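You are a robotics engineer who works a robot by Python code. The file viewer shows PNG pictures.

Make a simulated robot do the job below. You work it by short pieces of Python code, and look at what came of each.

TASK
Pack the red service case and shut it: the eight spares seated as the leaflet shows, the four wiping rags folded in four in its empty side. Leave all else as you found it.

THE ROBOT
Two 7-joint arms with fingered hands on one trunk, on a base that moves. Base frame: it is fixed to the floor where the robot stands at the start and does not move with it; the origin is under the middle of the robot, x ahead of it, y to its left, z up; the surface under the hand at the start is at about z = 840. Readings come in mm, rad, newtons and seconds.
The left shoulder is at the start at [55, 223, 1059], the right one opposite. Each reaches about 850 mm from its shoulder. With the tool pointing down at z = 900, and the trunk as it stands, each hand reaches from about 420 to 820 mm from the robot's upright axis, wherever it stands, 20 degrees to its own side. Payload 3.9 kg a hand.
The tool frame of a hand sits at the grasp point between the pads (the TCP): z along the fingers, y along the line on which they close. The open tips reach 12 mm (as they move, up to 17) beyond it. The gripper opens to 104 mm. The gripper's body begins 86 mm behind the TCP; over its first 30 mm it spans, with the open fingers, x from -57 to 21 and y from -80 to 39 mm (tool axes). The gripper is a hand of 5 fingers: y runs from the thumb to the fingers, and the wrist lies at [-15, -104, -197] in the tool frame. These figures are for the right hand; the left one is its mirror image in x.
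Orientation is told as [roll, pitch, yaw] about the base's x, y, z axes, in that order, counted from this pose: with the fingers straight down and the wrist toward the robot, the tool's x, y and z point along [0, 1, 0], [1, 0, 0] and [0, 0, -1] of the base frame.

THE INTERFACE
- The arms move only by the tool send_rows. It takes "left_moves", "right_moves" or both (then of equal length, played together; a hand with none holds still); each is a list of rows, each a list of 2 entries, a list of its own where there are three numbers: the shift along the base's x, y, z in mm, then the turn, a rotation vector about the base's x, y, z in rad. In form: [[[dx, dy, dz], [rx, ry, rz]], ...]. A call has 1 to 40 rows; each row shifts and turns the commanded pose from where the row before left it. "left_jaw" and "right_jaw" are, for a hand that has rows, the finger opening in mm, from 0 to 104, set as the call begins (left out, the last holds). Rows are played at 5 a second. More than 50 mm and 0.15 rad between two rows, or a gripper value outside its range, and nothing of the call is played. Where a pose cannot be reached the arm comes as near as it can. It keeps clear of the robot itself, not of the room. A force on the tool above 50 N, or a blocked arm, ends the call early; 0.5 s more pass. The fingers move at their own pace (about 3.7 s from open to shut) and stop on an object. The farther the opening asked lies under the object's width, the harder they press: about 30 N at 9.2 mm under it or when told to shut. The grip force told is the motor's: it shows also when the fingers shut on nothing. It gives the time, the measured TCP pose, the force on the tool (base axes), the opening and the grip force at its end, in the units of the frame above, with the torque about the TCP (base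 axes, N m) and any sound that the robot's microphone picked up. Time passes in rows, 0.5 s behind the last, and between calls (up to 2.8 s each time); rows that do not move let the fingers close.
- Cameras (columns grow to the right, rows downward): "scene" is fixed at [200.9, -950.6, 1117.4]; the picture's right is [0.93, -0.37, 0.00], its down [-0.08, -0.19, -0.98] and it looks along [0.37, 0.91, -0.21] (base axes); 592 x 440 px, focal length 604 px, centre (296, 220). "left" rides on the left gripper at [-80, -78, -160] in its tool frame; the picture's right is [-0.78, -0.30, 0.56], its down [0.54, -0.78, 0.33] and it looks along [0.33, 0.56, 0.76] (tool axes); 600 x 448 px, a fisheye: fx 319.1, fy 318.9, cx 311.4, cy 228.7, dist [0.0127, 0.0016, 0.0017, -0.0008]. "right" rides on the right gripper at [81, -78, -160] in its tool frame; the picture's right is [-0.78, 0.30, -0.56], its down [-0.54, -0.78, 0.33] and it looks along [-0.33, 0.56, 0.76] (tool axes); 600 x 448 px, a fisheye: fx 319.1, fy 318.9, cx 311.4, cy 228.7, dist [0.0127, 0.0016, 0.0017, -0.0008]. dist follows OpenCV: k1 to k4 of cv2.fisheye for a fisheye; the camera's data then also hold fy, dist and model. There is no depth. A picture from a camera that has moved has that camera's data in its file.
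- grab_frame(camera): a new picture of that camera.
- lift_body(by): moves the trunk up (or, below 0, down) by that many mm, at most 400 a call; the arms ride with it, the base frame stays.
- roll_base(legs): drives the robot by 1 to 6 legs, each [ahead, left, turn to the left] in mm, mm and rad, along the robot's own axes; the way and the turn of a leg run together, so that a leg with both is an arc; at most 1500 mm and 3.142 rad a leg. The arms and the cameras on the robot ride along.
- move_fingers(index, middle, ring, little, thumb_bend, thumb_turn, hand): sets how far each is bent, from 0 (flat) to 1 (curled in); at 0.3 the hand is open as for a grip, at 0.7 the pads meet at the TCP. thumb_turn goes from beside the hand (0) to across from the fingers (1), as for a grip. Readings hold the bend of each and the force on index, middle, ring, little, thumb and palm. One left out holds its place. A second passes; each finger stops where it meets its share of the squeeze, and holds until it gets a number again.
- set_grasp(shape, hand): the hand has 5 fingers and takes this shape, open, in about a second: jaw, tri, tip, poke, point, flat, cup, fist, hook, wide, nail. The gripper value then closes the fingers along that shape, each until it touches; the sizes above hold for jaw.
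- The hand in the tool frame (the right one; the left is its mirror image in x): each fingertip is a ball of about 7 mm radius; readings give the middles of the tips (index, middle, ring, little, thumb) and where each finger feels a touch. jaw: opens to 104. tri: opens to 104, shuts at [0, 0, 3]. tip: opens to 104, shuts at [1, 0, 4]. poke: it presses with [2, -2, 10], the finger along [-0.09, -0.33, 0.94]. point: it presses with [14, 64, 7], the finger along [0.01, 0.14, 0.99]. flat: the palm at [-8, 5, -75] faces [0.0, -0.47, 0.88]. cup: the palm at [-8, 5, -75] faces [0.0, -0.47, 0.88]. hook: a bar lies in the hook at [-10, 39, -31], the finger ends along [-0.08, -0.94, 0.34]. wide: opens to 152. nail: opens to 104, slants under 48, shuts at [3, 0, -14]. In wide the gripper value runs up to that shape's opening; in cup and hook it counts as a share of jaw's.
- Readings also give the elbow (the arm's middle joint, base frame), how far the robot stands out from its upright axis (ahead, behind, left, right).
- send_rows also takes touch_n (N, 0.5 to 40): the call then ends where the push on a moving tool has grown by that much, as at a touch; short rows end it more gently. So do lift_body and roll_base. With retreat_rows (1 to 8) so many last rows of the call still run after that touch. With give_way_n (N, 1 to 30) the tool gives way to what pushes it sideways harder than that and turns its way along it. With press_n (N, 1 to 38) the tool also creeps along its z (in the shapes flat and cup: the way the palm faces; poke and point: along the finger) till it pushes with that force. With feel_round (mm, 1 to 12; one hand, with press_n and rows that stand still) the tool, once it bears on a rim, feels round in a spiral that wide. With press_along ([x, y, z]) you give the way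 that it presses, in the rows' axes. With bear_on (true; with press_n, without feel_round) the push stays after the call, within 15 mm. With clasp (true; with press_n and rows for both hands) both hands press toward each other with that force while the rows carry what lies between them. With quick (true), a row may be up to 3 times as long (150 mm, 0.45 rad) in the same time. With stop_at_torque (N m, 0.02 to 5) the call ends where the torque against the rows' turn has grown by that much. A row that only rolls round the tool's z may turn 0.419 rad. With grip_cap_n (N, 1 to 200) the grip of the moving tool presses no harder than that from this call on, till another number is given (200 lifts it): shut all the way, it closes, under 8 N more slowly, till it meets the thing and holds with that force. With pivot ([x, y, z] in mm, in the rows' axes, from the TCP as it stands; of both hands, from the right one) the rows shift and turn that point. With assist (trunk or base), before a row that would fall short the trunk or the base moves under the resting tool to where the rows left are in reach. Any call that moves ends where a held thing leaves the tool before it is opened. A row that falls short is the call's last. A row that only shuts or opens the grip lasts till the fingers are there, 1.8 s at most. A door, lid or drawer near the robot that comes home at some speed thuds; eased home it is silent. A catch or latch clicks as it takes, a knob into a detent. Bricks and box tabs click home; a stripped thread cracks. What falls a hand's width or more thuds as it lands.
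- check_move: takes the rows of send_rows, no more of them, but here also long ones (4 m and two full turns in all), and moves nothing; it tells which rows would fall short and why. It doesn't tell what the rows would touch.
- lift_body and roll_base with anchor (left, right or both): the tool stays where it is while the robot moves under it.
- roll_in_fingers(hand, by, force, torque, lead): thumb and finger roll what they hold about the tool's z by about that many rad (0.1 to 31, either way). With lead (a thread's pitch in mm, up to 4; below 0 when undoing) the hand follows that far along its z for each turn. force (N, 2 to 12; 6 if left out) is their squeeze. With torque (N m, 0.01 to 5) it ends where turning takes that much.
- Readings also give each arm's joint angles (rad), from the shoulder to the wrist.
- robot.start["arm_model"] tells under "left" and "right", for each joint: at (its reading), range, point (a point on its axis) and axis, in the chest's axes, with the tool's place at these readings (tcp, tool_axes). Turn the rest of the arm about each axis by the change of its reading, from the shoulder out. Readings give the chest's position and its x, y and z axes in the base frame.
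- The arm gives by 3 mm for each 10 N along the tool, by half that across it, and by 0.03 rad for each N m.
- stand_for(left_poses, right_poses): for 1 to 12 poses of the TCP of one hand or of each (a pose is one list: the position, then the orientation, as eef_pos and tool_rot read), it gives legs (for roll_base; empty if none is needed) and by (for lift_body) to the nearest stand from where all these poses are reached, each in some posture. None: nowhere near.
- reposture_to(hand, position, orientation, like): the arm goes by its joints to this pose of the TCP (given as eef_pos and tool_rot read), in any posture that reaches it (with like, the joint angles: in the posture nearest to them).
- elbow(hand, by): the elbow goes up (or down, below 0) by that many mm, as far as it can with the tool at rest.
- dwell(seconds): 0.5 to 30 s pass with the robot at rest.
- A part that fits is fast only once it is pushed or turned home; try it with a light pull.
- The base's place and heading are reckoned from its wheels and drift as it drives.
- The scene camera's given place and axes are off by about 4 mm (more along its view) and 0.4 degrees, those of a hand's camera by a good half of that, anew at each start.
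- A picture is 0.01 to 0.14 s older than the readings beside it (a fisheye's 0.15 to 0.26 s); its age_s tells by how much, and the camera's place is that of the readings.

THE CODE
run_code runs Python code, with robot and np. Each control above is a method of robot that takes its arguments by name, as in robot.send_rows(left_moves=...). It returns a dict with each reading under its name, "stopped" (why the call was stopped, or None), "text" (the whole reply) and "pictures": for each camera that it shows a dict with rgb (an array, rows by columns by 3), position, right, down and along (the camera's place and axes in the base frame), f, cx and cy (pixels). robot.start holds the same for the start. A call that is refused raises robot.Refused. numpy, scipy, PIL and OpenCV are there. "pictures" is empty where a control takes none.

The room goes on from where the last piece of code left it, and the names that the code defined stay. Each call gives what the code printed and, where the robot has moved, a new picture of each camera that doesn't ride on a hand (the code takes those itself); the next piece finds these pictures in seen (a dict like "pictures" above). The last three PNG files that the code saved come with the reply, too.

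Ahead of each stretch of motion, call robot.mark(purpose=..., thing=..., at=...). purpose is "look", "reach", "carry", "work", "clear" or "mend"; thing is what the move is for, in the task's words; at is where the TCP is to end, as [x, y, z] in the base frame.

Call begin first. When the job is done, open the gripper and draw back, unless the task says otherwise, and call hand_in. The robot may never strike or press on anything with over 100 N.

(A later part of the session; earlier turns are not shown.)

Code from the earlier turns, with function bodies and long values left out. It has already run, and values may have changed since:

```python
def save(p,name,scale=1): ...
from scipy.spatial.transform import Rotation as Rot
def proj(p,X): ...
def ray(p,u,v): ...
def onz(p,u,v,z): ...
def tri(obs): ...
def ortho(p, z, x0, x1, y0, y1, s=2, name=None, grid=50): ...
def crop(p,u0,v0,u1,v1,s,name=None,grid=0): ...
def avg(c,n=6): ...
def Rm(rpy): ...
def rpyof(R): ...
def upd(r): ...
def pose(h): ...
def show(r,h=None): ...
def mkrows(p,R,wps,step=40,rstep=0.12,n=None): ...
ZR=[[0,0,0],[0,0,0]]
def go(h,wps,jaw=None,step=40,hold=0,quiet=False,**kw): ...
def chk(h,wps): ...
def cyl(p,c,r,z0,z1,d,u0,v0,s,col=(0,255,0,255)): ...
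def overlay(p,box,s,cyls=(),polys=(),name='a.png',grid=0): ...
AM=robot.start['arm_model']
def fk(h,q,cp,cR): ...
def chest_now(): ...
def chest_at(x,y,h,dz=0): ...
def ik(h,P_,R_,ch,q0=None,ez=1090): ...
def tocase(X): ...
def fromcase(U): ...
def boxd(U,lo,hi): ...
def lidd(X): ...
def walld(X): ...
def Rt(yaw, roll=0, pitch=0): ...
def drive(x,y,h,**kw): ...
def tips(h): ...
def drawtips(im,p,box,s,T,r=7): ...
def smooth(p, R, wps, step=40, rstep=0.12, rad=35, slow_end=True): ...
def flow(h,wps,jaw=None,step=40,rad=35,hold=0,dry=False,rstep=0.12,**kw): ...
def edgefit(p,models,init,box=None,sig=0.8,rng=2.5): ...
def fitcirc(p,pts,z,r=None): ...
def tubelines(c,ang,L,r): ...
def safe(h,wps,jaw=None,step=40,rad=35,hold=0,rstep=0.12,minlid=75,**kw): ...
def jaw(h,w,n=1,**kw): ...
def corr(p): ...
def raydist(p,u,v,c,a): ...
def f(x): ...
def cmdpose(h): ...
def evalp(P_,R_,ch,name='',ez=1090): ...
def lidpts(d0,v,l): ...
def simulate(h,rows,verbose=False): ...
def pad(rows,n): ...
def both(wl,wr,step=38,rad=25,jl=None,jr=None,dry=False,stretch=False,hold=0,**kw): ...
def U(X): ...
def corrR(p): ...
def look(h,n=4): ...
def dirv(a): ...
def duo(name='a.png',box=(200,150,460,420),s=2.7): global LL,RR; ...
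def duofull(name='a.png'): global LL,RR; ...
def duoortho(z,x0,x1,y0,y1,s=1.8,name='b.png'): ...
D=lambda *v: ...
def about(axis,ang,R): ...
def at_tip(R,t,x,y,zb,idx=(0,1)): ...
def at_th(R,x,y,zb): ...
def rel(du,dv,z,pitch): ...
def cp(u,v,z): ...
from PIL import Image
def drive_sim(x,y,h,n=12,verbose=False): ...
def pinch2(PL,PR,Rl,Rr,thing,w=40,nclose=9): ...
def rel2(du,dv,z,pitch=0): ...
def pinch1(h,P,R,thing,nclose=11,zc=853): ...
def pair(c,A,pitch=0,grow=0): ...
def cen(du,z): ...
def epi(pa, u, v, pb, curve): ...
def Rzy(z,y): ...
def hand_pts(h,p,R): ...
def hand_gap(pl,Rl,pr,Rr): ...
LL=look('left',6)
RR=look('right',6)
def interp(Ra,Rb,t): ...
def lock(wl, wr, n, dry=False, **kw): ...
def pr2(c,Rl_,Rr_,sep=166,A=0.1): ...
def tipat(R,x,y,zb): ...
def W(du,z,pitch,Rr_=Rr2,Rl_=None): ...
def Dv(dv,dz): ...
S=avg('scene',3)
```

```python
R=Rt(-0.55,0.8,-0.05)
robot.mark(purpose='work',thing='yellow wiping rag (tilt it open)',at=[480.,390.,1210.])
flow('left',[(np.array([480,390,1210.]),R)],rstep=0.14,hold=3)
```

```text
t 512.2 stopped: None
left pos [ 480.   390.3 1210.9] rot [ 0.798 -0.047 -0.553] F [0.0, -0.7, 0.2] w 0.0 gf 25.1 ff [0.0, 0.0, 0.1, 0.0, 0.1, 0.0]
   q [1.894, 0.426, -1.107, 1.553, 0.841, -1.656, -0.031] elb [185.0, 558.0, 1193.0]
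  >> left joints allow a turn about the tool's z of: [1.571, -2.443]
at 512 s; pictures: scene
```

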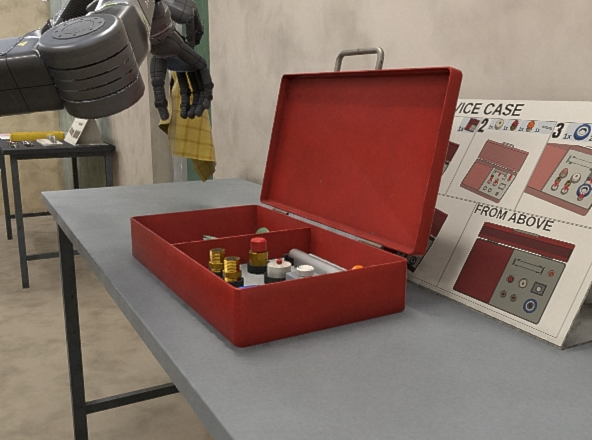

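```python
duofull('a.png')
S=avg('scene',3); crop(S,100,0,320,230,4.2,'b.png',grid=20)
```

```text
at 515 s; pictures: a.png, b.png
```

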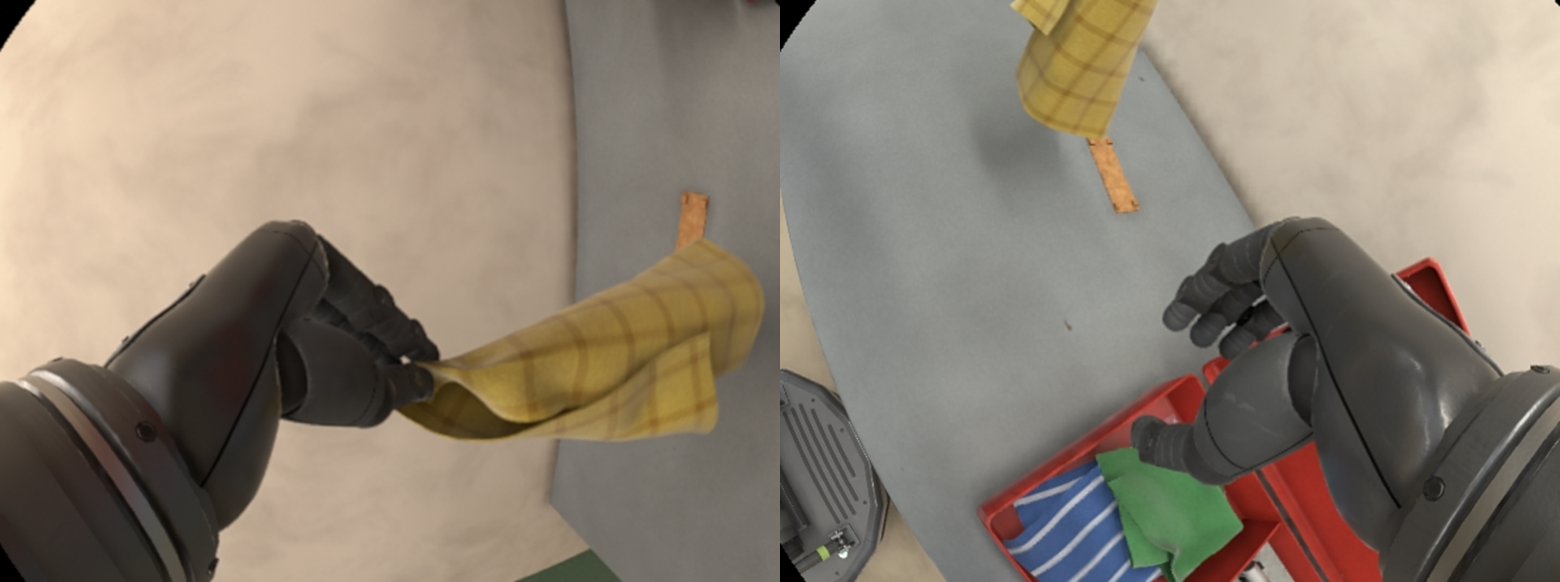

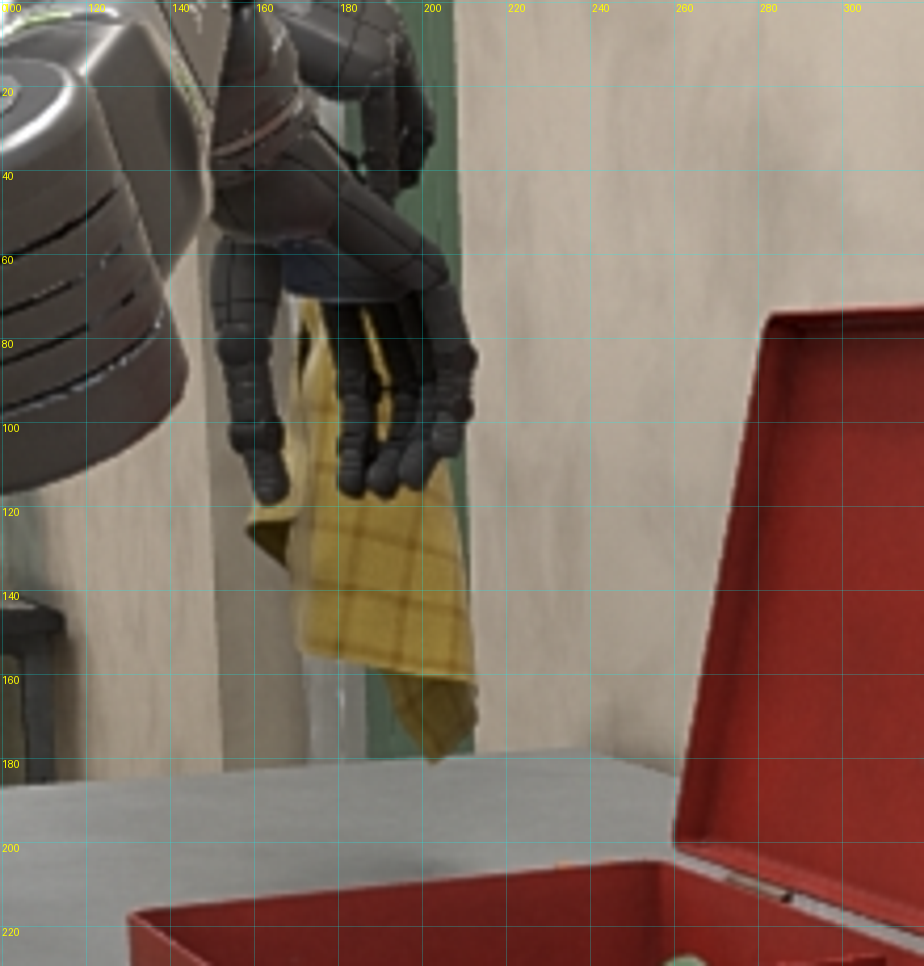

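```python
a=crop(LL,380,160,600,360,4.2,grid=20); b=crop(RR,150,0,300,130,4.2,grid=20)
im=Image.new('RGB',(a.width+b.width,a.height)); im.paste(a,(0,0)); im.paste(b,(a.width,0)); im.save('a.png')
print('B',tri([(LL,545,257),(RR,206,27)]))
print('wing',tri([(LL,548,332),(RR,178,6),(S,158,124)]))
print('lobe near',tri([(S,172,155),(RR,184,70)]))
print('lobe far',tri([(S,212,161),(RR,250,105),(LL,542,183)]))
print(LL['position'],RR['position'])
```

```text
B (array([ 427.1,  375.1, 1060.9]), [[2.4, 1.5], [2.2, -0.1]])
wing (array([ 419.5,  438.1, 1041. ]), [[-4.7, -3.3], [2.8, -0.6], [-3.4, 1.3]])
lobe near (array([443.3, 401.8, 974.6]), [[-2.4, 1.1], [4.8, -0.9]])
lobe far (array([516.9, 347.3, 962.6]), [[-3.9, 1.6], [0.8, 2.4], [-8.1, -0.7]])
[ 321.32917  288.60649 1261.46982] [ 288.12465  139.38814 1239.4657 ]
at 515 s; pictures: a.png
```

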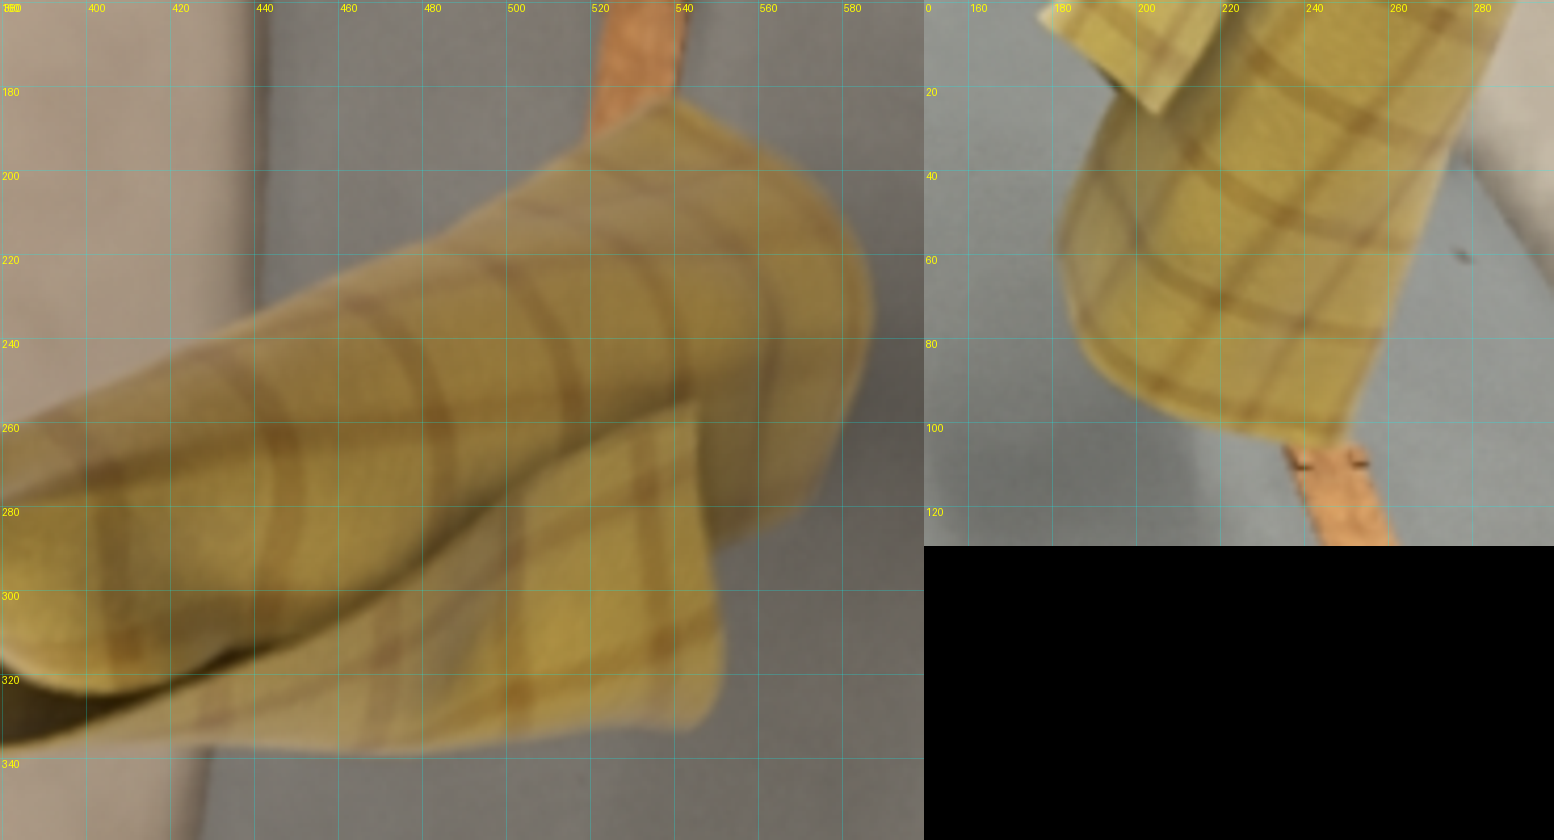

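```python
def match(pa,uv,pb,poly):
    best=None
    poly=np.array(poly,float)
    for i in range(len(poly)-1):
        for t in np.linspace(0,1,21):
            q=poly[i]*(1-t)+poly[i+1]*t
            X,e=tri([(pa,*uv),(pb,*q)]); err=np.linalg.norm(np.array(e)-np.array([[2.4,1.5],[2.2,-0.1]])[::-1] )
            if best is None or err<best[0]: best=(round(err,1),X,q.round(1),e)
    return best
print(match(RR,(221,0),LL,[(545,256),(520,264),(500,277),(480,293),(460,305),(435,315)]))
print(match(RR,(192,16),LL,[(545,257),(546,280),(550,300),(552,315),(548,332)]))
# silhouette of the lobe (right side) at the height of the corner
for uv in ((280,15),(270,40),(260,70)):
    print(uv, match(RR,uv,LL,[(380,259),(420,242),(460,225),(500,205),(540,183)]))
```

```text
(np.float64(0.1), array([ 428.9,  376.5, 1093.2]), array([516. , 266.6]), [[2.2, -0.2], [2.5, 1.5]])
(np.float64(0.2), array([ 419. ,  395.8, 1057.8]), array([547.4, 287. ]), [[2.3, -0.1], [2.5, 1.7]])
(280, 15) (np.float64(0.6), array([ 499.1,  376.6, 1088.5]), array([454. , 227.6]), [[2.0, -0.4], [2.3, 1.0]])
(270, 40) (np.float64(0.6), array([ 504.3,  371.9, 1056.2]), array([478., 216.]), [[2.0, -0.3], [2.3, 1.0]])
(260, 70) (np.float64(0.6), array([ 518.3,  370.3, 1009.1]), array([500., 205.]), [[2.5, -0.4], [2.8, 1.3]])
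at 515 s; pictures: none, as the robot has not moved
```

```python
G=np.array([425,396,1077.])
pl,Rl=pose('left')
for az,dn in((-0.15,0.0),(-0.15,0.25),(-0.1,0.4),(-0.3,0.25),(0,0.1)):
    zd=np.r_[dirv(az+np.pi/2)[:2]*np.cos(dn),-np.sin(dn)]; Rg=Rzy(zd,dirv(az))
    pre=G-zd*60
    wps=[(np.array([405,240,1075.]),interp(*pose('right'),pre,Rg,0.7)[1] if False else Rg),(pre,Rg),(G,Rg)]
    print(az,dn,[round(hand_gap(pl,Rl,*w)) for w in wps])
    flow('right',wps,dry=True)
```

```text
-0.15 0.0 [169, 95, 62]
sim gaps: arm-lid 261 cam-lid 283 hand-lid 146 wall 338; end elbow [201. -14. 888.] [ 0.86  0.06 -0.8   1.82  0.04 -0.79  2.1 ]
19 every row is in reach
-0.15 0.25 [135, 38, 16]
sim gaps: arm-lid 261 cam-lid 292 hand-lid 148 wall 337; end elbow [256. -43. 964.] [ 1.15  0.18 -0.99  1.83  0.24 -1.02  2.16]
17 every row is in reach
-0.1 0.4 [114, 11, -3]
sim gaps: arm-lid 254 cam-lid 289 hand-lid 149 wall 335; end elbow [ 275.  -52. 1009.] [ 1.3   0.22 -1.06  1.79  0.45 -1.07  2.09]
16 every row is in reach
-0.3 0.25 [121, 28, 14]
sim gaps: arm-lid 259 cam-lid 307 hand-lid 150 wall 341; end elbow [258. -26. 968.] [ 1.17  0.13 -1.05  1.85  0.08 -1.2   2.32]
18 every row is in reach
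0 0.1 [167, 88, 53]
sim gaps: arm-lid 231 cam-lid 257 hand-lid 145 wall 333; end elbow [233. -46. 925.] [ 1.    0.17 -0.85  1.78  0.38 -0.75  1.96]
18 every row is in reach
at 516 s; pictures: scene
```

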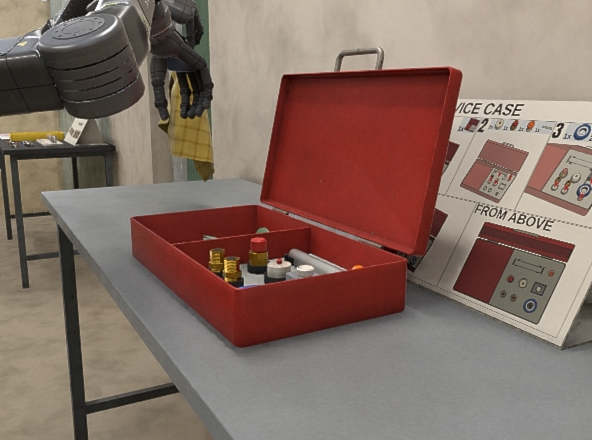

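```python
dz=50
G=np.array([425,396,1077.+dz]); az,dn=-0.05,0.17
zd=np.r_[dirv(az+np.pi/2)[:2]*np.cos(dn),-np.sin(dn)]; Rg=Rzy(zd,dirv(az)); pre=G-zd*70
wl=[(pl+[0,0,dz],Rl)]; wr=[(np.array([410,240,1115.]),Rg),(pre,Rg)]
print([round(hand_gap(*wl[0],*w)) for w in wr+[(G,Rg)]])
rr=smooth(*pose('right'),wr,38,0.12,25); p,R=pose('right'); g=[]
for i,(d,rv) in enumerate(rr):
    p=p+d; R=Rot.from_rotvec(rv).as_matrix()@R
    g.append(round(hand_gap(pl+[0,0,dz*min(1,(i+1)/5)],Rl,p,R)))
print(g)
simulate('right',rr,verbose=True)
rl=[D(0,0,dz/5)]*5; simulate('left',rl)
print(robot.check_move(left_moves=pad(rl,len(rr)),right_moves=rr)['text'].split('\n')[0])
```

```text
[161, 74, 36]
[100, 104, 109, 116, 123, 128, 133, 138, 143, 148, 150, 149, 147, 139, 108, 74]
[ 400.  137. 1082.] [273. 322. 155. 385.] [ 241. -214. 1138.] [ 1.72  0.75 -1.13  1.87  1.44 -1.41  0.63]
[ 401.  145. 1085.] [269. 317. 154. 382.] [ 239. -218. 1130.] [ 1.69  0.76 -1.1   1.87  1.44 -1.35  0.71]
[ 402.  154. 1088.] [266. 313. 152. 379.] [ 236. -223. 1122.] [ 1.66  0.78 -1.08  1.88  1.45 -1.29  0.78]
[ 402.  162. 1090.] [263. 309. 151. 377.] [ 234. -227. 1113.] [ 1.62  0.79 -1.05  1.9   1.44 -1.23  0.86]
[ 403.  170. 1093.] [261. 305. 150. 374.] [ 231. -230. 1104.] [ 1.58  0.81 -1.03  1.91  1.42 -1.16  0.95]
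[ 404.  178. 1095.] [260. 301. 149. 373.] [ 228. -234. 1095.] [ 1.54  0.82 -1.01  1.94  1.4  -1.09  1.05]
[ 405.  187. 1098.] [259. 298. 149. 371.] [ 225. -236. 1085.] [ 1.49  0.83 -1.    1.96  1.36 -1.02  1.15]
[ 406.  195. 1101.] [259. 294. 149. 370.] [ 223. -237. 1075.] [ 1.44  0.83 -0.98  1.99  1.3  -0.96  1.27]
[ 406.  203. 1103.] [260. 291. 149. 369.] [ 221. -237. 1063.] [ 1.39  0.83 -0.96  2.01  1.23 -0.9   1.4 ]
[ 407.  211. 1106.] [261. 289. 150. 369.] [ 220. -235. 1050.] [ 1.34  0.82 -0.93  2.04  1.14 -0.85  1.54]
[ 408.  221. 1109.] [262. 286. 152. 368.] [ 220. -228. 1034.] [ 1.27  0.79 -0.9   2.06  1.02 -0.82  1.68]
[ 410.  235. 1113.] [264. 284. 156. 367.] [ 223. -214. 1014.] [ 1.21  0.73 -0.86  2.08  0.88 -0.82  1.83]
[ 411.  248. 1117.] [265. 282. 162. 365.] [ 225. -196.  992.] [ 1.14  0.66 -0.82  2.09  0.74 -0.83  1.97]
[ 413.  261. 1121.] [265. 281. 168. 363.] [ 229. -178.  980.] [ 1.11  0.6  -0.81  2.09  0.65 -0.85  2.04]
[ 417.  292. 1129.] [260. 281. 183. 355.] [ 245. -147.  983.] [ 1.16  0.5  -0.84  2.03  0.6  -0.9   2.06]
[ 422.  327. 1139.] [258. 284. 200. 346.] [ 259. -111.  989.] [ 1.2   0.39 -0.86  1.95  0.55 -0.93  2.07]
sim gaps: arm-lid 258 cam-lid 281 hand-lid 149 wall 346; end elbow [ 259. -111.  989.] [ 1.2   0.39 -0.86  1.95  0.55 -0.93  2.07]
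sim gaps: arm-lid 387 cam-lid 344 hand-lid 254 wall 298; end elbow [ 185.  541. 1223.] [ 1.99  0.37 -1.08  1.41  0.88 -1.67 -0.11]
every row is in reach
at 516 s; pictures: scene
```

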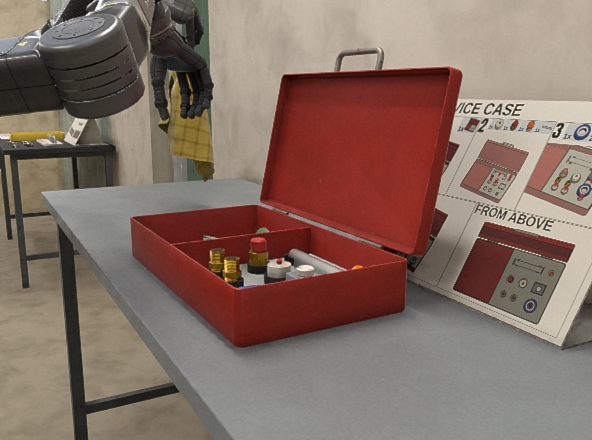

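```python
robot.mark(purpose='reach',thing='yellow wiping rag (second corner)',at=G.tolist())
n=len(rr)+2
r=upd(robot.send_rows(left_moves=pad(rl,n),right_moves=pad(rr,n),right_jaw=40)); show(r)
duofull('a.png')
S=avg('scene',3); crop(S,100,0,320,230,4.2,'b.png',grid=20)
```

```text
t 519.9 stopped: None
left pos [ 479.4  391.2 1260.4] rot [ 0.796 -0.049 -0.551] F [0.2, -0.7, 0.3] w 0.0 gf 25.4 ff [0.0, 0.0, 0.0, 0.0, 0.1, 0.0]
   q [1.993, 0.375, -1.086, 1.421, 0.887, -1.674, -0.108] elb [183.0, 543.0, 1224.0]
right pos [ 420.9  328.2 1138.8] rot [ 1.403  0.002 -0.051] F [0.4, -0.6, -1.2] w 40.8 gf 0.2 ff [0.0, 0.0, 0.0, 0.1, 0.1, 0.0]
   q [1.225, 0.396, -0.892, 1.957, 0.543, -0.923, 2.107] elb [260.0, -115.0, 995.0]
  >> left joints allow a turn about the tool's z of: [1.222, -2.269]
  >> right joints allow a turn about the tool's z of: [1.92, -6.283]
at 521 s; pictures: scene, a.png, b.png
```

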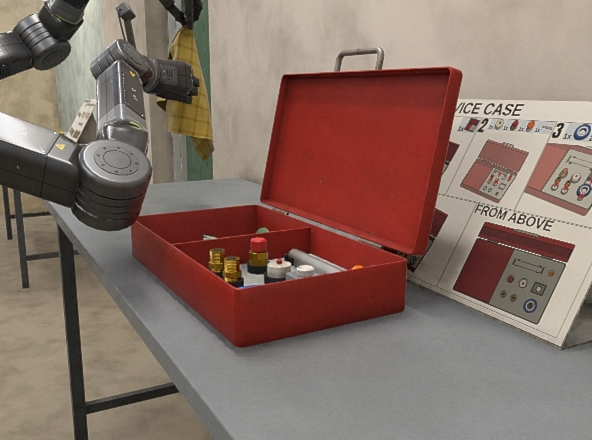

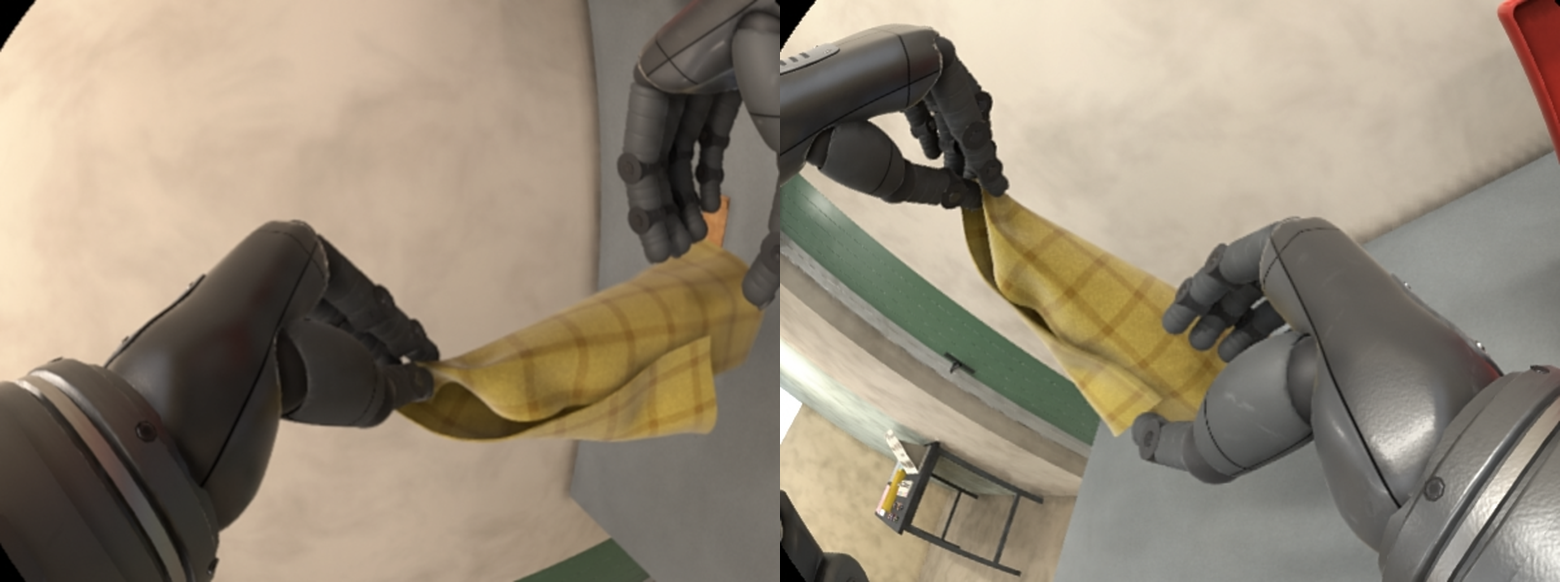

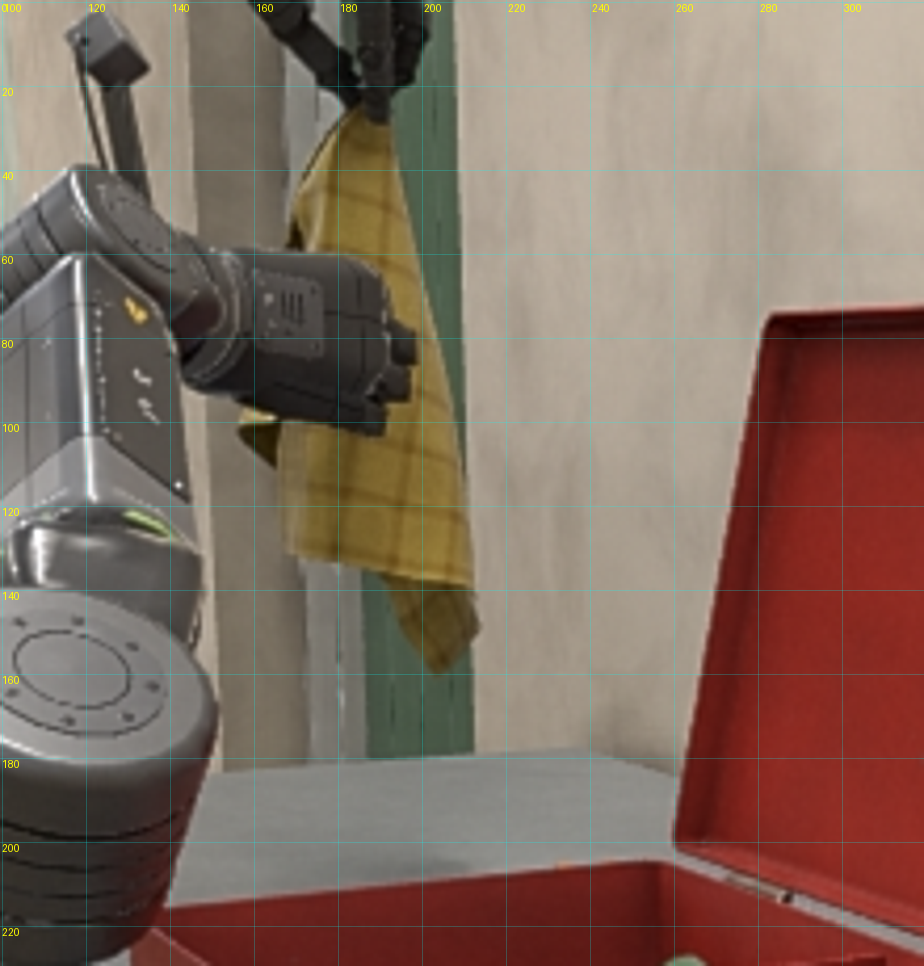

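```python
duofull('c.png')
a=crop(LL,440,160,600,360,4.2,grid=20); b=crop(RR,170,200,370,360,4.6,grid=20)
im=Image.new('RGB',(a.width+b.width,a.height)); im.paste(a,(0,0)); im.paste(b,(a.width,0)); im.save('a.png')
print(tips('right').round())
```

```text
[[ 448.  331. 1144.]
 [ 448.  329. 1127.]
 [ 449.  322. 1112.]
 [ 449.  307. 1098.]
 [ 393.  333. 1138.]]
at 521 s; pictures: c.png, a.png
```

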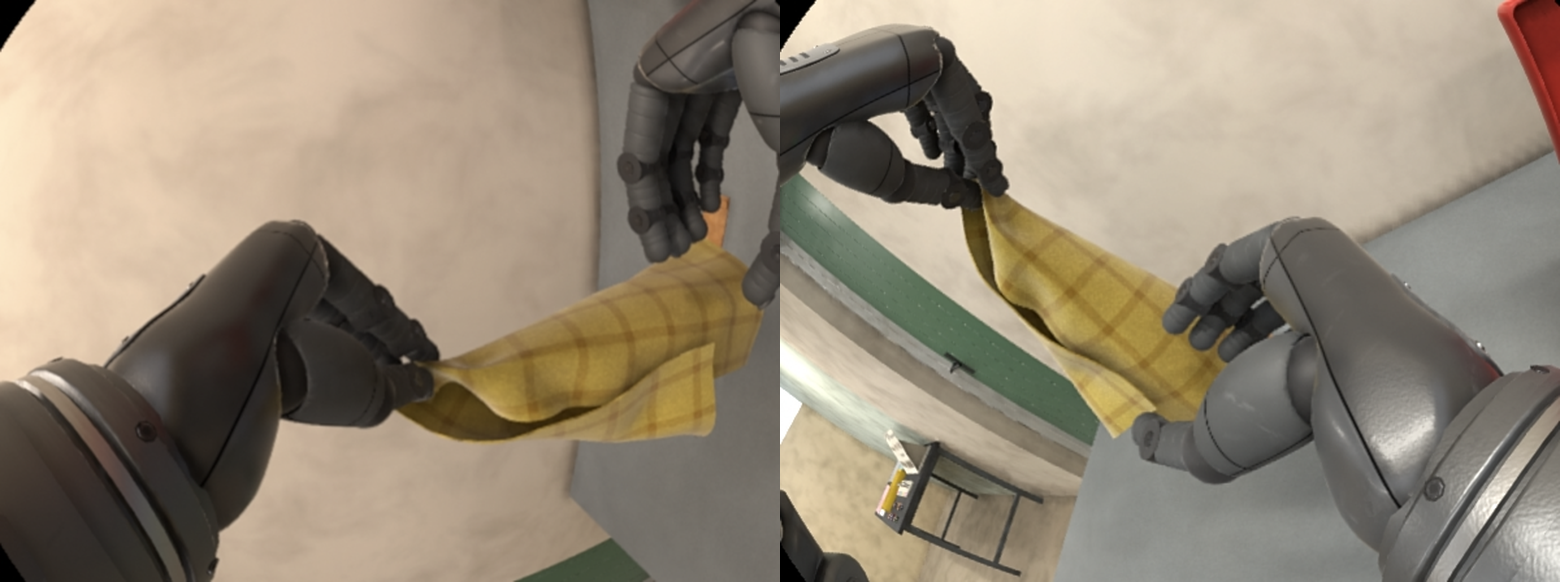

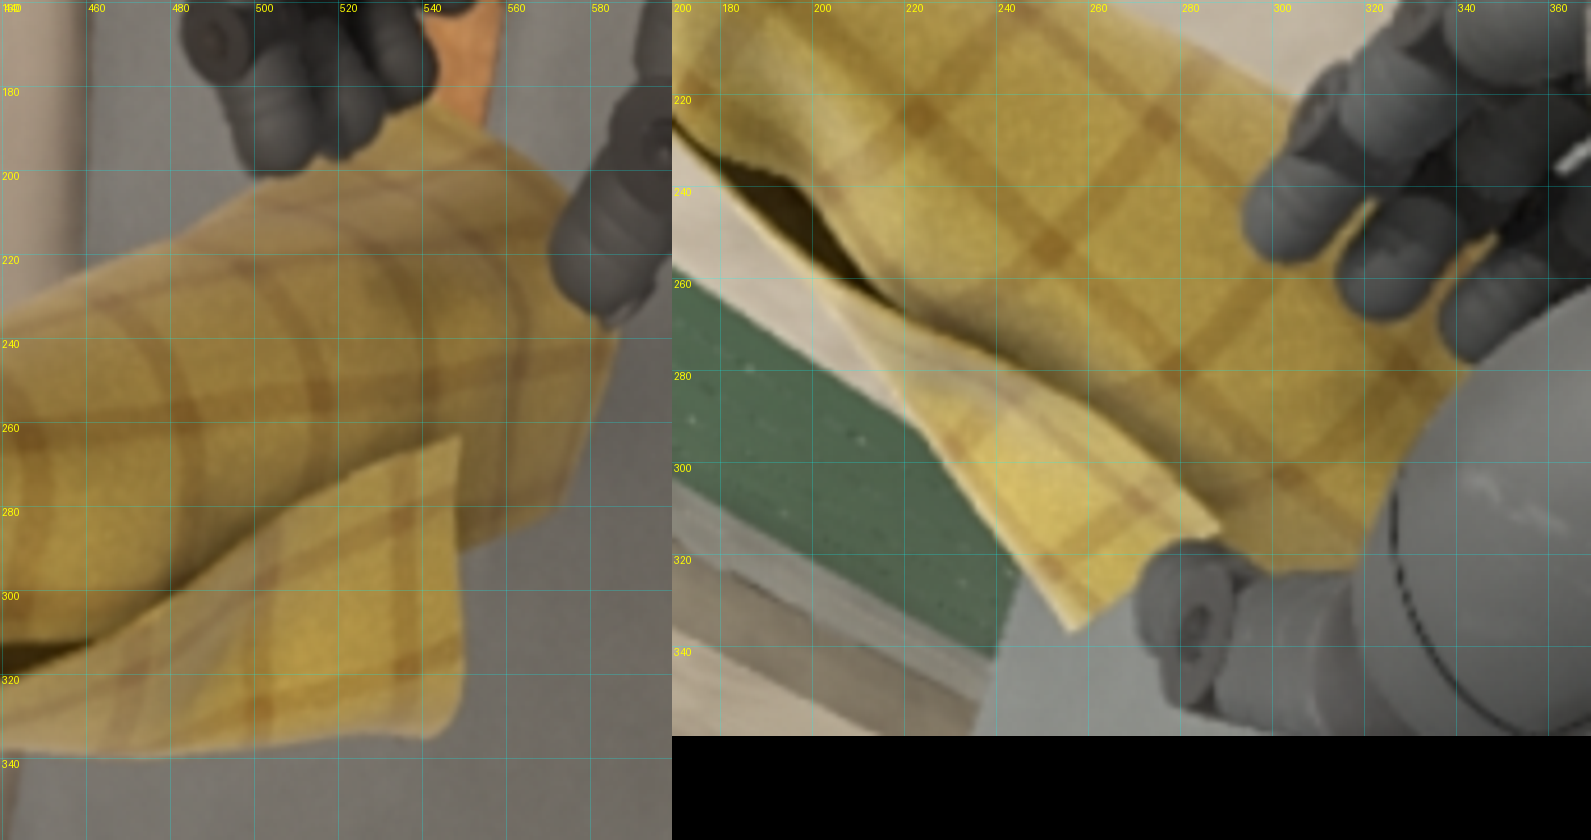

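```python
print('B',tri([(LL,549,263),(RR,289,314.5)]))
print('x1',tri([(LL,536,280),(RR,271,307)]))
print('x2',tri([(LL,537,315),(RR,251,324)]))
print('x3',tri([(LL,503,295),(RR,242,286)]))
print('x4',tri([(LL,501,326),(RR,229,296)]))
print('lobe',tri([(LL,514,254),(RR,280,280)]), tri([(LL,484,257),(RR,251,253)]), tri([(LL,540,249),(RR,302,303)]))
```

```text
B (array([ 427.1,  382.1, 1101.9]), [[1.5, 0.7], [0.1, -1.6]])
x1 (array([ 428.9,  394. , 1112.4]), [[0.6, 0.3], [0.0, -0.6]])
x2 (array([ 417.4,  418.8, 1110.4]), [[2.2, 1.1], [0.1, -2.3]])
x3 (array([ 435.2,  403. , 1139.6]), [[1.4, 0.7], [0.0, -1.4]])
x4 (array([ 431.7,  429.2, 1134.6]), [[1.0, 0.5], [0.0, -1.0]])
lobe (array([ 447.3,  380.3, 1122. ]), [[1.4, 0.7], [0.0, -1.5]]) (array([ 448.7,  376.6, 1155.8]), [[0.3, 0.2], [-0.0, -0.3]]) (array([ 440.8,  378.1, 1096.2]), [[2.1, 0.9], [0.0, -2.2]])
at 521 s; pictures: none, as the robot has not moved
```

```python
G=np.array([423,402,1118.]); az,dn=-0.28,0.15
zd=np.r_[dirv(az+np.pi/2)[:2]*np.cos(dn),-np.sin(dn)]; Rg=Rzy(zd,dirv(az))
pl,Rl=pose('left')
wps=[(np.array([419,360,1124.]),Rg),(G,Rg)]
print([round(hand_gap(pl,Rl,*w)) for w in wps])
flow('right',wps,step=12,dry=True)
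if min(hand_gap(pl,Rl,*w) for w in wps)>20:
    flow('right',wps,step=12,rad=10,jaw=28,hold=2)
    print(tips('right').round())
    duofull('c.png')
    a=crop(LL,440,160,600,360,4.2,grid=20); b=crop(RR,220,180,420,360,4.6,grid=20)
    im=Image.new('RGB',(a.width+b.width,a.height)); im.paste(a,(0,0)); im.paste(b,(a.width,0)); im.save('a.png')
```

```text
[47, 38]
sim gaps: arm-lid 257 cam-lid 297 hand-lid 212 wall 342; end elbow [259. -15. 971.] [ 1.18  0.1  -0.99  1.85  0.06 -1.16  2.32]
7 every row is in reach
t 523.2 stopped: None
right pos [ 422.8  402.9 1117.6] rot [ 1.417 -0.002 -0.283] F [0.7, -0.7, -1.3] w 28.8 gf 0.1 ff [0.0, 0.1, 0.1, 0.0, 0.0, 0.0]
   q [1.185, 0.093, -0.998, 1.845, 0.061, -1.166, 2.33] elb [259.0, -15.0, 973.0]
  >> right joints allow a turn about the tool's z of: [1.745, -6.109]
[[ 445.  401. 1122.]
 [ 442.  399. 1106.]
 [ 443.  393. 1091.]
 [ 439.  379. 1077.]
 [ 403.  412. 1117.]]
at 524 s; pictures: scene, c.png, a.png
```

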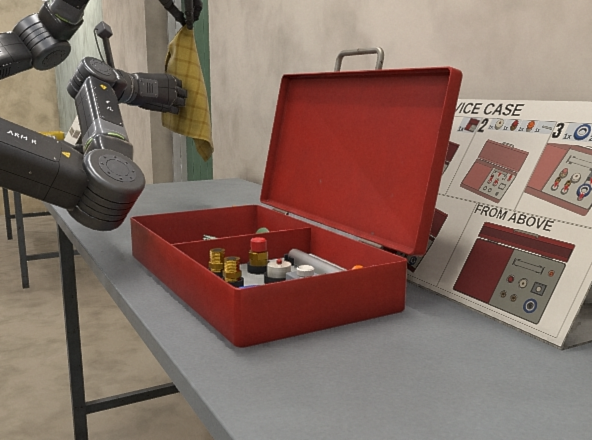

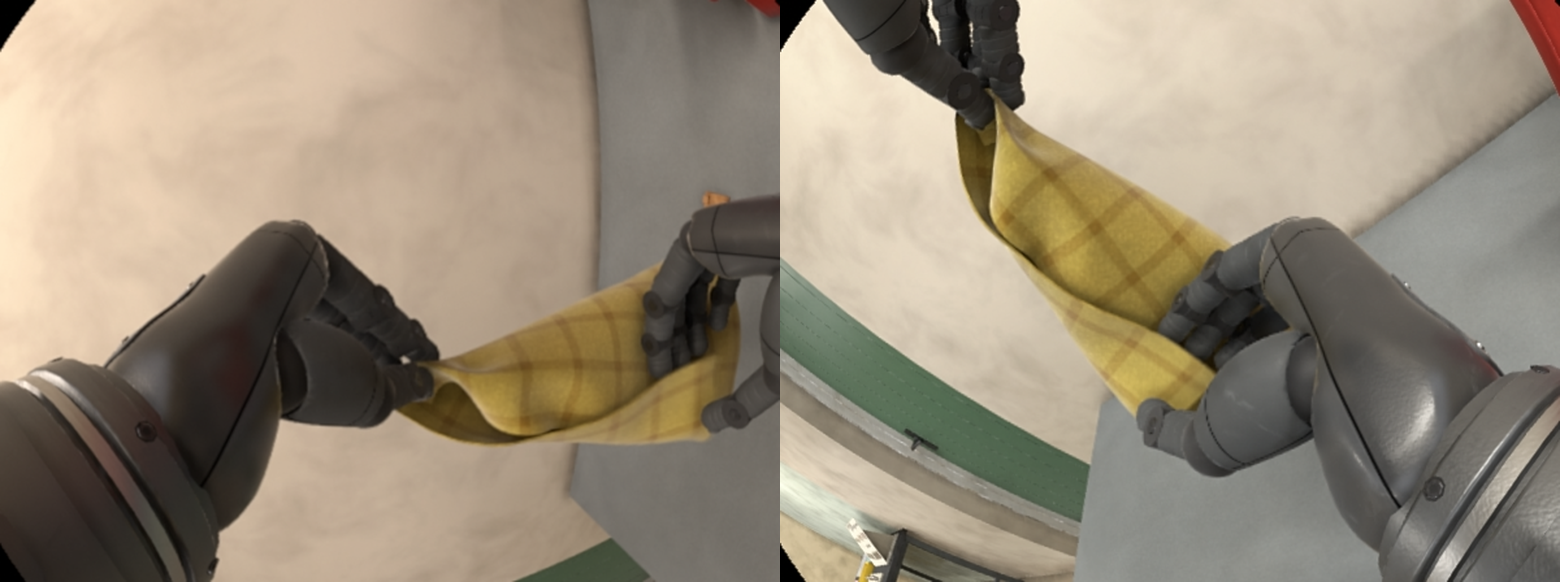

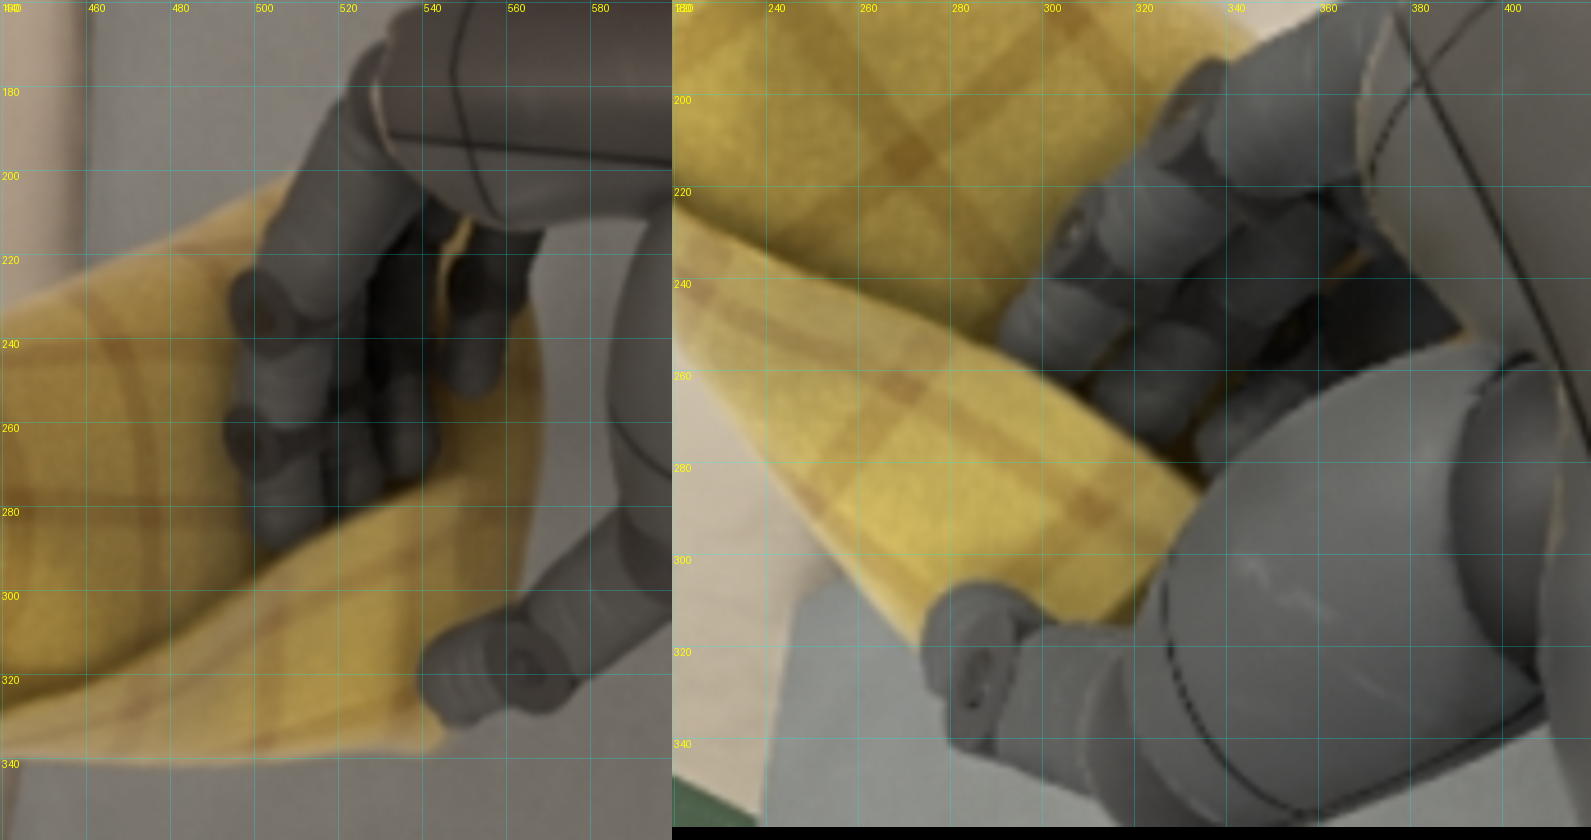

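```python
robot.mark(purpose='work',thing='yellow wiping rag (pinch second corner)',at=[424.,408.,1118.])
r=upd(robot.send_rows(right_moves=[D(0.5,2.5,0),D(0.5,2.5,0)]+[ZR]*6,right_jaw=0,grip_cap_n=25)); show(r,'right')
print(tips('right').round())
duofull('a.png')
```

```text
t 526.6 stopped: None
right pos [ 424.   407.6 1117.8] rot [ 1.417 -0.002 -0.281] F [0.8, -1.2, -1.3] w 0.0 gf 24.6 ff [0.0, 0.0, 0.1, 0.0, 0.0, 0.1]
   q [1.187, 0.079, -0.998, 1.827, 0.058, -1.162, 2.328] elb [259.0, -11.0, 974.0]
  >> right joints allow a turn about the tool's z of: [1.745, -6.109]
[[ 428.  412. 1124.]
 [ 426.  411. 1108.]
 [ 424.  404. 1091.]
 [ 420.  389. 1077.]
 [ 419.  413. 1119.]]
at 527 s; pictures: scene, a.png
```

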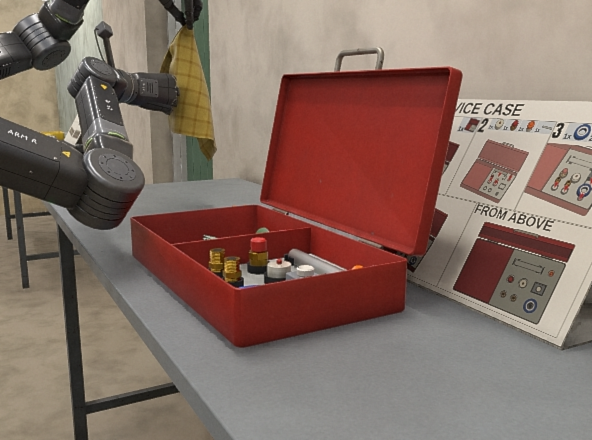

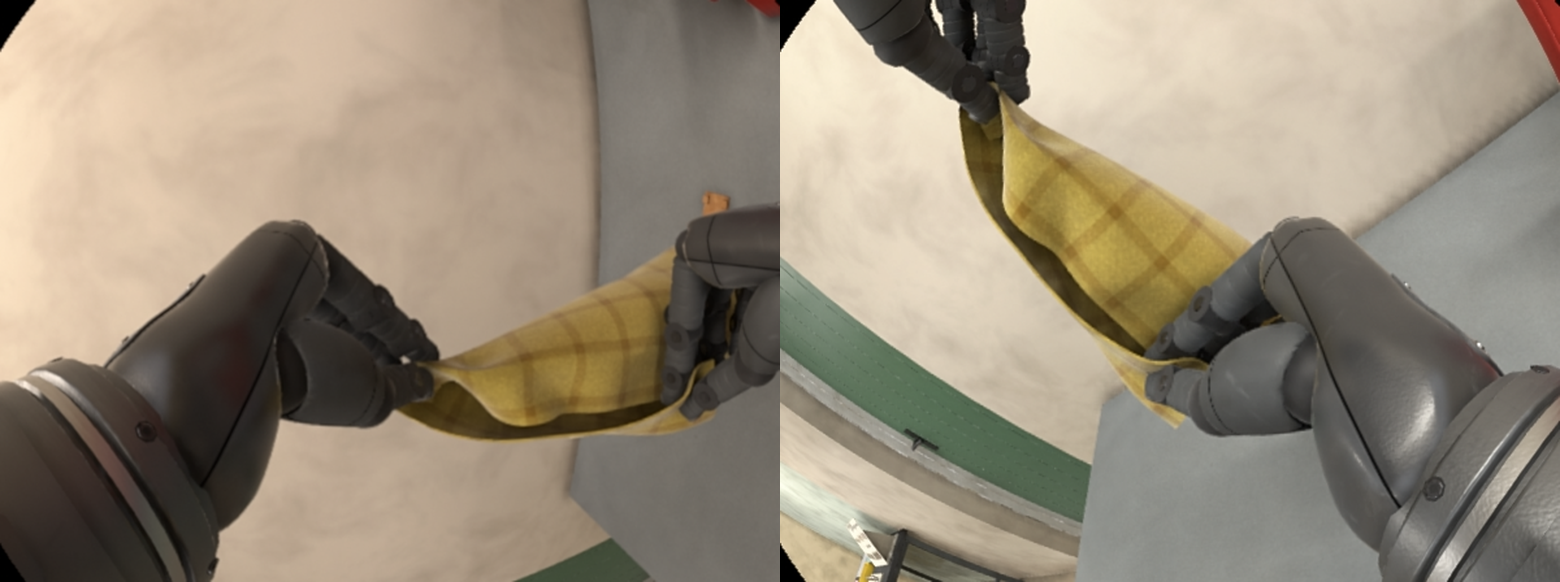

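```python
pl,Rl=pose('left'); pr,Rr=pose('right')
def slerp(A,B,t): return Rot.from_rotvec(Rot.from_matrix(B@A.T).as_rotvec()*t).as_matrix()@A
RlF=Rzy([0.15,-0.55,-0.8],[np.cos(1.1),np.sin(1.1),0]); RrF=Rt(0.15,0.12,-0.1)
PLF=np.array([441,414,1160.]); PRF=np.array([459,246,1160.])
RlM=Rt(-0.1,-0.1,-0.3)
wl=[];wr=[]
d0=pr-pl; d1=PRF-PLF
for t in (0.25,0.5,0.75,1.0):
    a=pl+(PLF-pl)*t+np.array([0,20*np.sin(np.pi*t),0])
    d=d0*(1-t)+d1*t; d=d/np.linalg.norm(d)*(np.linalg.norm(d0)*(1-t)+np.linalg.norm(d1)*t)
    Ra=slerp(Rl,RlM,t*2) if t<=0.5 else slerp(RlM,RlF,t*2-1)
    wl.append((a,Ra)); wr.append((a+d,slerp(Rr,RrF,t)))
    print(a.round(),(a+d).round(),round(np.linalg.norm(d)),round(hand_gap(*wl[-1],*wr[-1])))
lock(wl,wr,[5,5,6,6],dry=True)
```

```text
[ 470.  412. 1235.] [ 420.  371. 1091.] 158 63
[ 460.  423. 1210.] [ 432.  307. 1102.] 161 90
[ 451.  423. 1185.] [ 450.  264. 1139.] 165 81
[ 441.  414. 1160.] [ 459.  246. 1160.] 169 91
22 ok
sim gaps: arm-lid 416 cam-lid 364 hand-lid 278 wall 299; end elbow [ 177.  591. 1137.] [ 1.7   0.52 -0.78  1.46  1.13 -1.99  1.73]
sim gaps: arm-lid 254 cam-lid 323 hand-lid 165 wall 316; end elbow [ 284.  -63. 1186.] [ 1.86  0.26 -1.1   1.46  1.05 -1.69  1.07]
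at 527 s; pictures: scene
```

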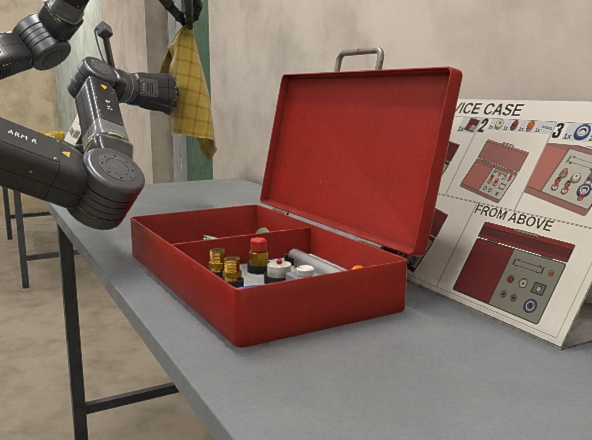

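```python
for z,ya in(([0.45,-0.55,-0.7],0.9),([0.55,-0.45,-0.7],1.1),([0.4,-0.7,-0.6],0.6),([0.6,-0.6,-0.5],1.0),([0.35,-0.35,-0.87],0.6),([0.55,-0.3,-0.78],1.2)):
    R=Rzy(z,[np.cos(ya),np.sin(ya),0]); print(z,ya,'x',R[:,0].round(2),'y',R[:,1].round(2),round(hand_gap(PLF,R,PRF,RrF)))
    simulate('left',smooth(pl,Rl,[(wl[1][0],RlM),(PLF,R)],40,0.12,10))
```

```text
[0.45, -0.55, -0.7] 0.9 x [-0.56  0.44 -0.7 ] y [ 0.7   0.71 -0.11] 68
sim gaps: arm-lid 417 cam-lid 365 hand-lid 278 wall 299; end elbow [ 156.  615. 1068.] [ 1.44  0.6  -0.59  1.85  0.86 -1.79  1.73]
[0.55, -0.45, -0.7] 1.1 x [-0.63  0.32 -0.7 ] y [ 0.54  0.83 -0.11] 50
sim gaps: arm-lid 417 cam-lid 365 hand-lid 278 wall 299; end elbow [ 170.  598. 1073.] [ 1.47  0.54 -0.64  1.88  0.71 -1.93  1.9 ]
[0.4, -0.7, -0.6] 0.6 x [-0.34  0.49 -0.8 ] y [ 0.85  0.52 -0.04] 104
sim gaps: arm-lid 417 cam-lid 365 hand-lid 278 wall 299; end elbow [ 128.  636. 1036.] [ 1.29  0.69 -0.47  1.88  1.   -1.5   1.53]
[0.6, -0.6, -0.5] 1.0 x [-0.43  0.28 -0.86] y [ 0.66  0.74 -0.09] 90
sim gaps: arm-lid 417 cam-lid 365 hand-lid 278 wall 299; end elbow [ 137.  622. 1024.] [ 1.26  0.63 -0.49  2.01  0.72 -1.64  1.89]
[0.35, -0.35, -0.87] 0.6 x [-0.49  0.72 -0.49] y [0.8  0.6  0.08] 19
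sim gaps: arm-lid 417 cam-lid 365 hand-lid 278 wall 299; end elbow [ 165.  608. 1099.] [ 1.56  0.58 -0.72  1.79  0.84 -1.84  1.43]
[0.55, -0.3, -0.78] 1.2 x [-0.73  0.28 -0.62] y [ 0.41  0.91 -0.06] 27
sim gaps: arm-lid 415 cam-lid 365 hand-lid 278 wall 299; end elbow [ 169.  602. 1134.] [ 1.69  0.57 -0.95  1.81  0.81 -1.99  2.09]
at 527 s; pictures: none, as the robot has not moved
```

```python
RlF=Rzy([0.4,-0.65,-0.62],[np.cos(0.5),np.sin(0.5),0]); RrF=Rt(0.3,0.0,-0.25)
PLF=np.array([450,432,1165.]); PRF=np.array([468,266,1180.])
wl=[];wr=[]
d0=pr-pl; d1=PRF-PLF
for t in (0.25,0.5,0.75,1.0):
    a=pl+(PLF-pl)*t+np.array([0,15*np.sin(np.pi*t),0])
    d=d0*(1-t)+d1*t; d=d/np.linalg.norm(d)*(np.linalg.norm(d0)*(1-t)+np.linalg.norm(d1)*t)
    wl.append((a,slerp(Rl,RlF,t))); wr.append((a+d,slerp(Rr,RrF,t)))
    print(a.round(),(a+d).round(),round(np.linalg.norm(d)),round(hand_gap(*wl[-1],*wr[-1])))
print(np.linalg.norm(Rot.from_matrix(RlF@Rl.T).as_rotvec()),np.linalg.norm(Rot.from_matrix(RrF@Rr.T).as_rotvec()))
lock(wl,wr,[5,5,5,5],dry=True)
```

```text
[ 472.  413. 1237.] [ 421.  371. 1094.] 157 61
[ 465.  427. 1213.] [ 435.  307. 1111.] 161 79
[ 457.  433. 1189.] [ 457.  272. 1156.] 164 87
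[ 450.  432. 1165.] [ 468.  266. 1180.] 168 95
1.8922959931755956 1.4604505782007844
20 ok
sim gaps: arm-lid 414 cam-lid 362 hand-lid 278 wall 295; end elbow [ 126.  639. 1040.] [ 1.31  0.7  -0.47  1.83  1.   -1.48  1.42]
sim gaps: arm-lid 254 cam-lid 334 hand-lid 174 wall 311; end elbow [ 280.  -55. 1202.] [ 1.91  0.24 -1.16  1.46  0.99 -1.58  0.95]
at 527 s; pictures: scene
```

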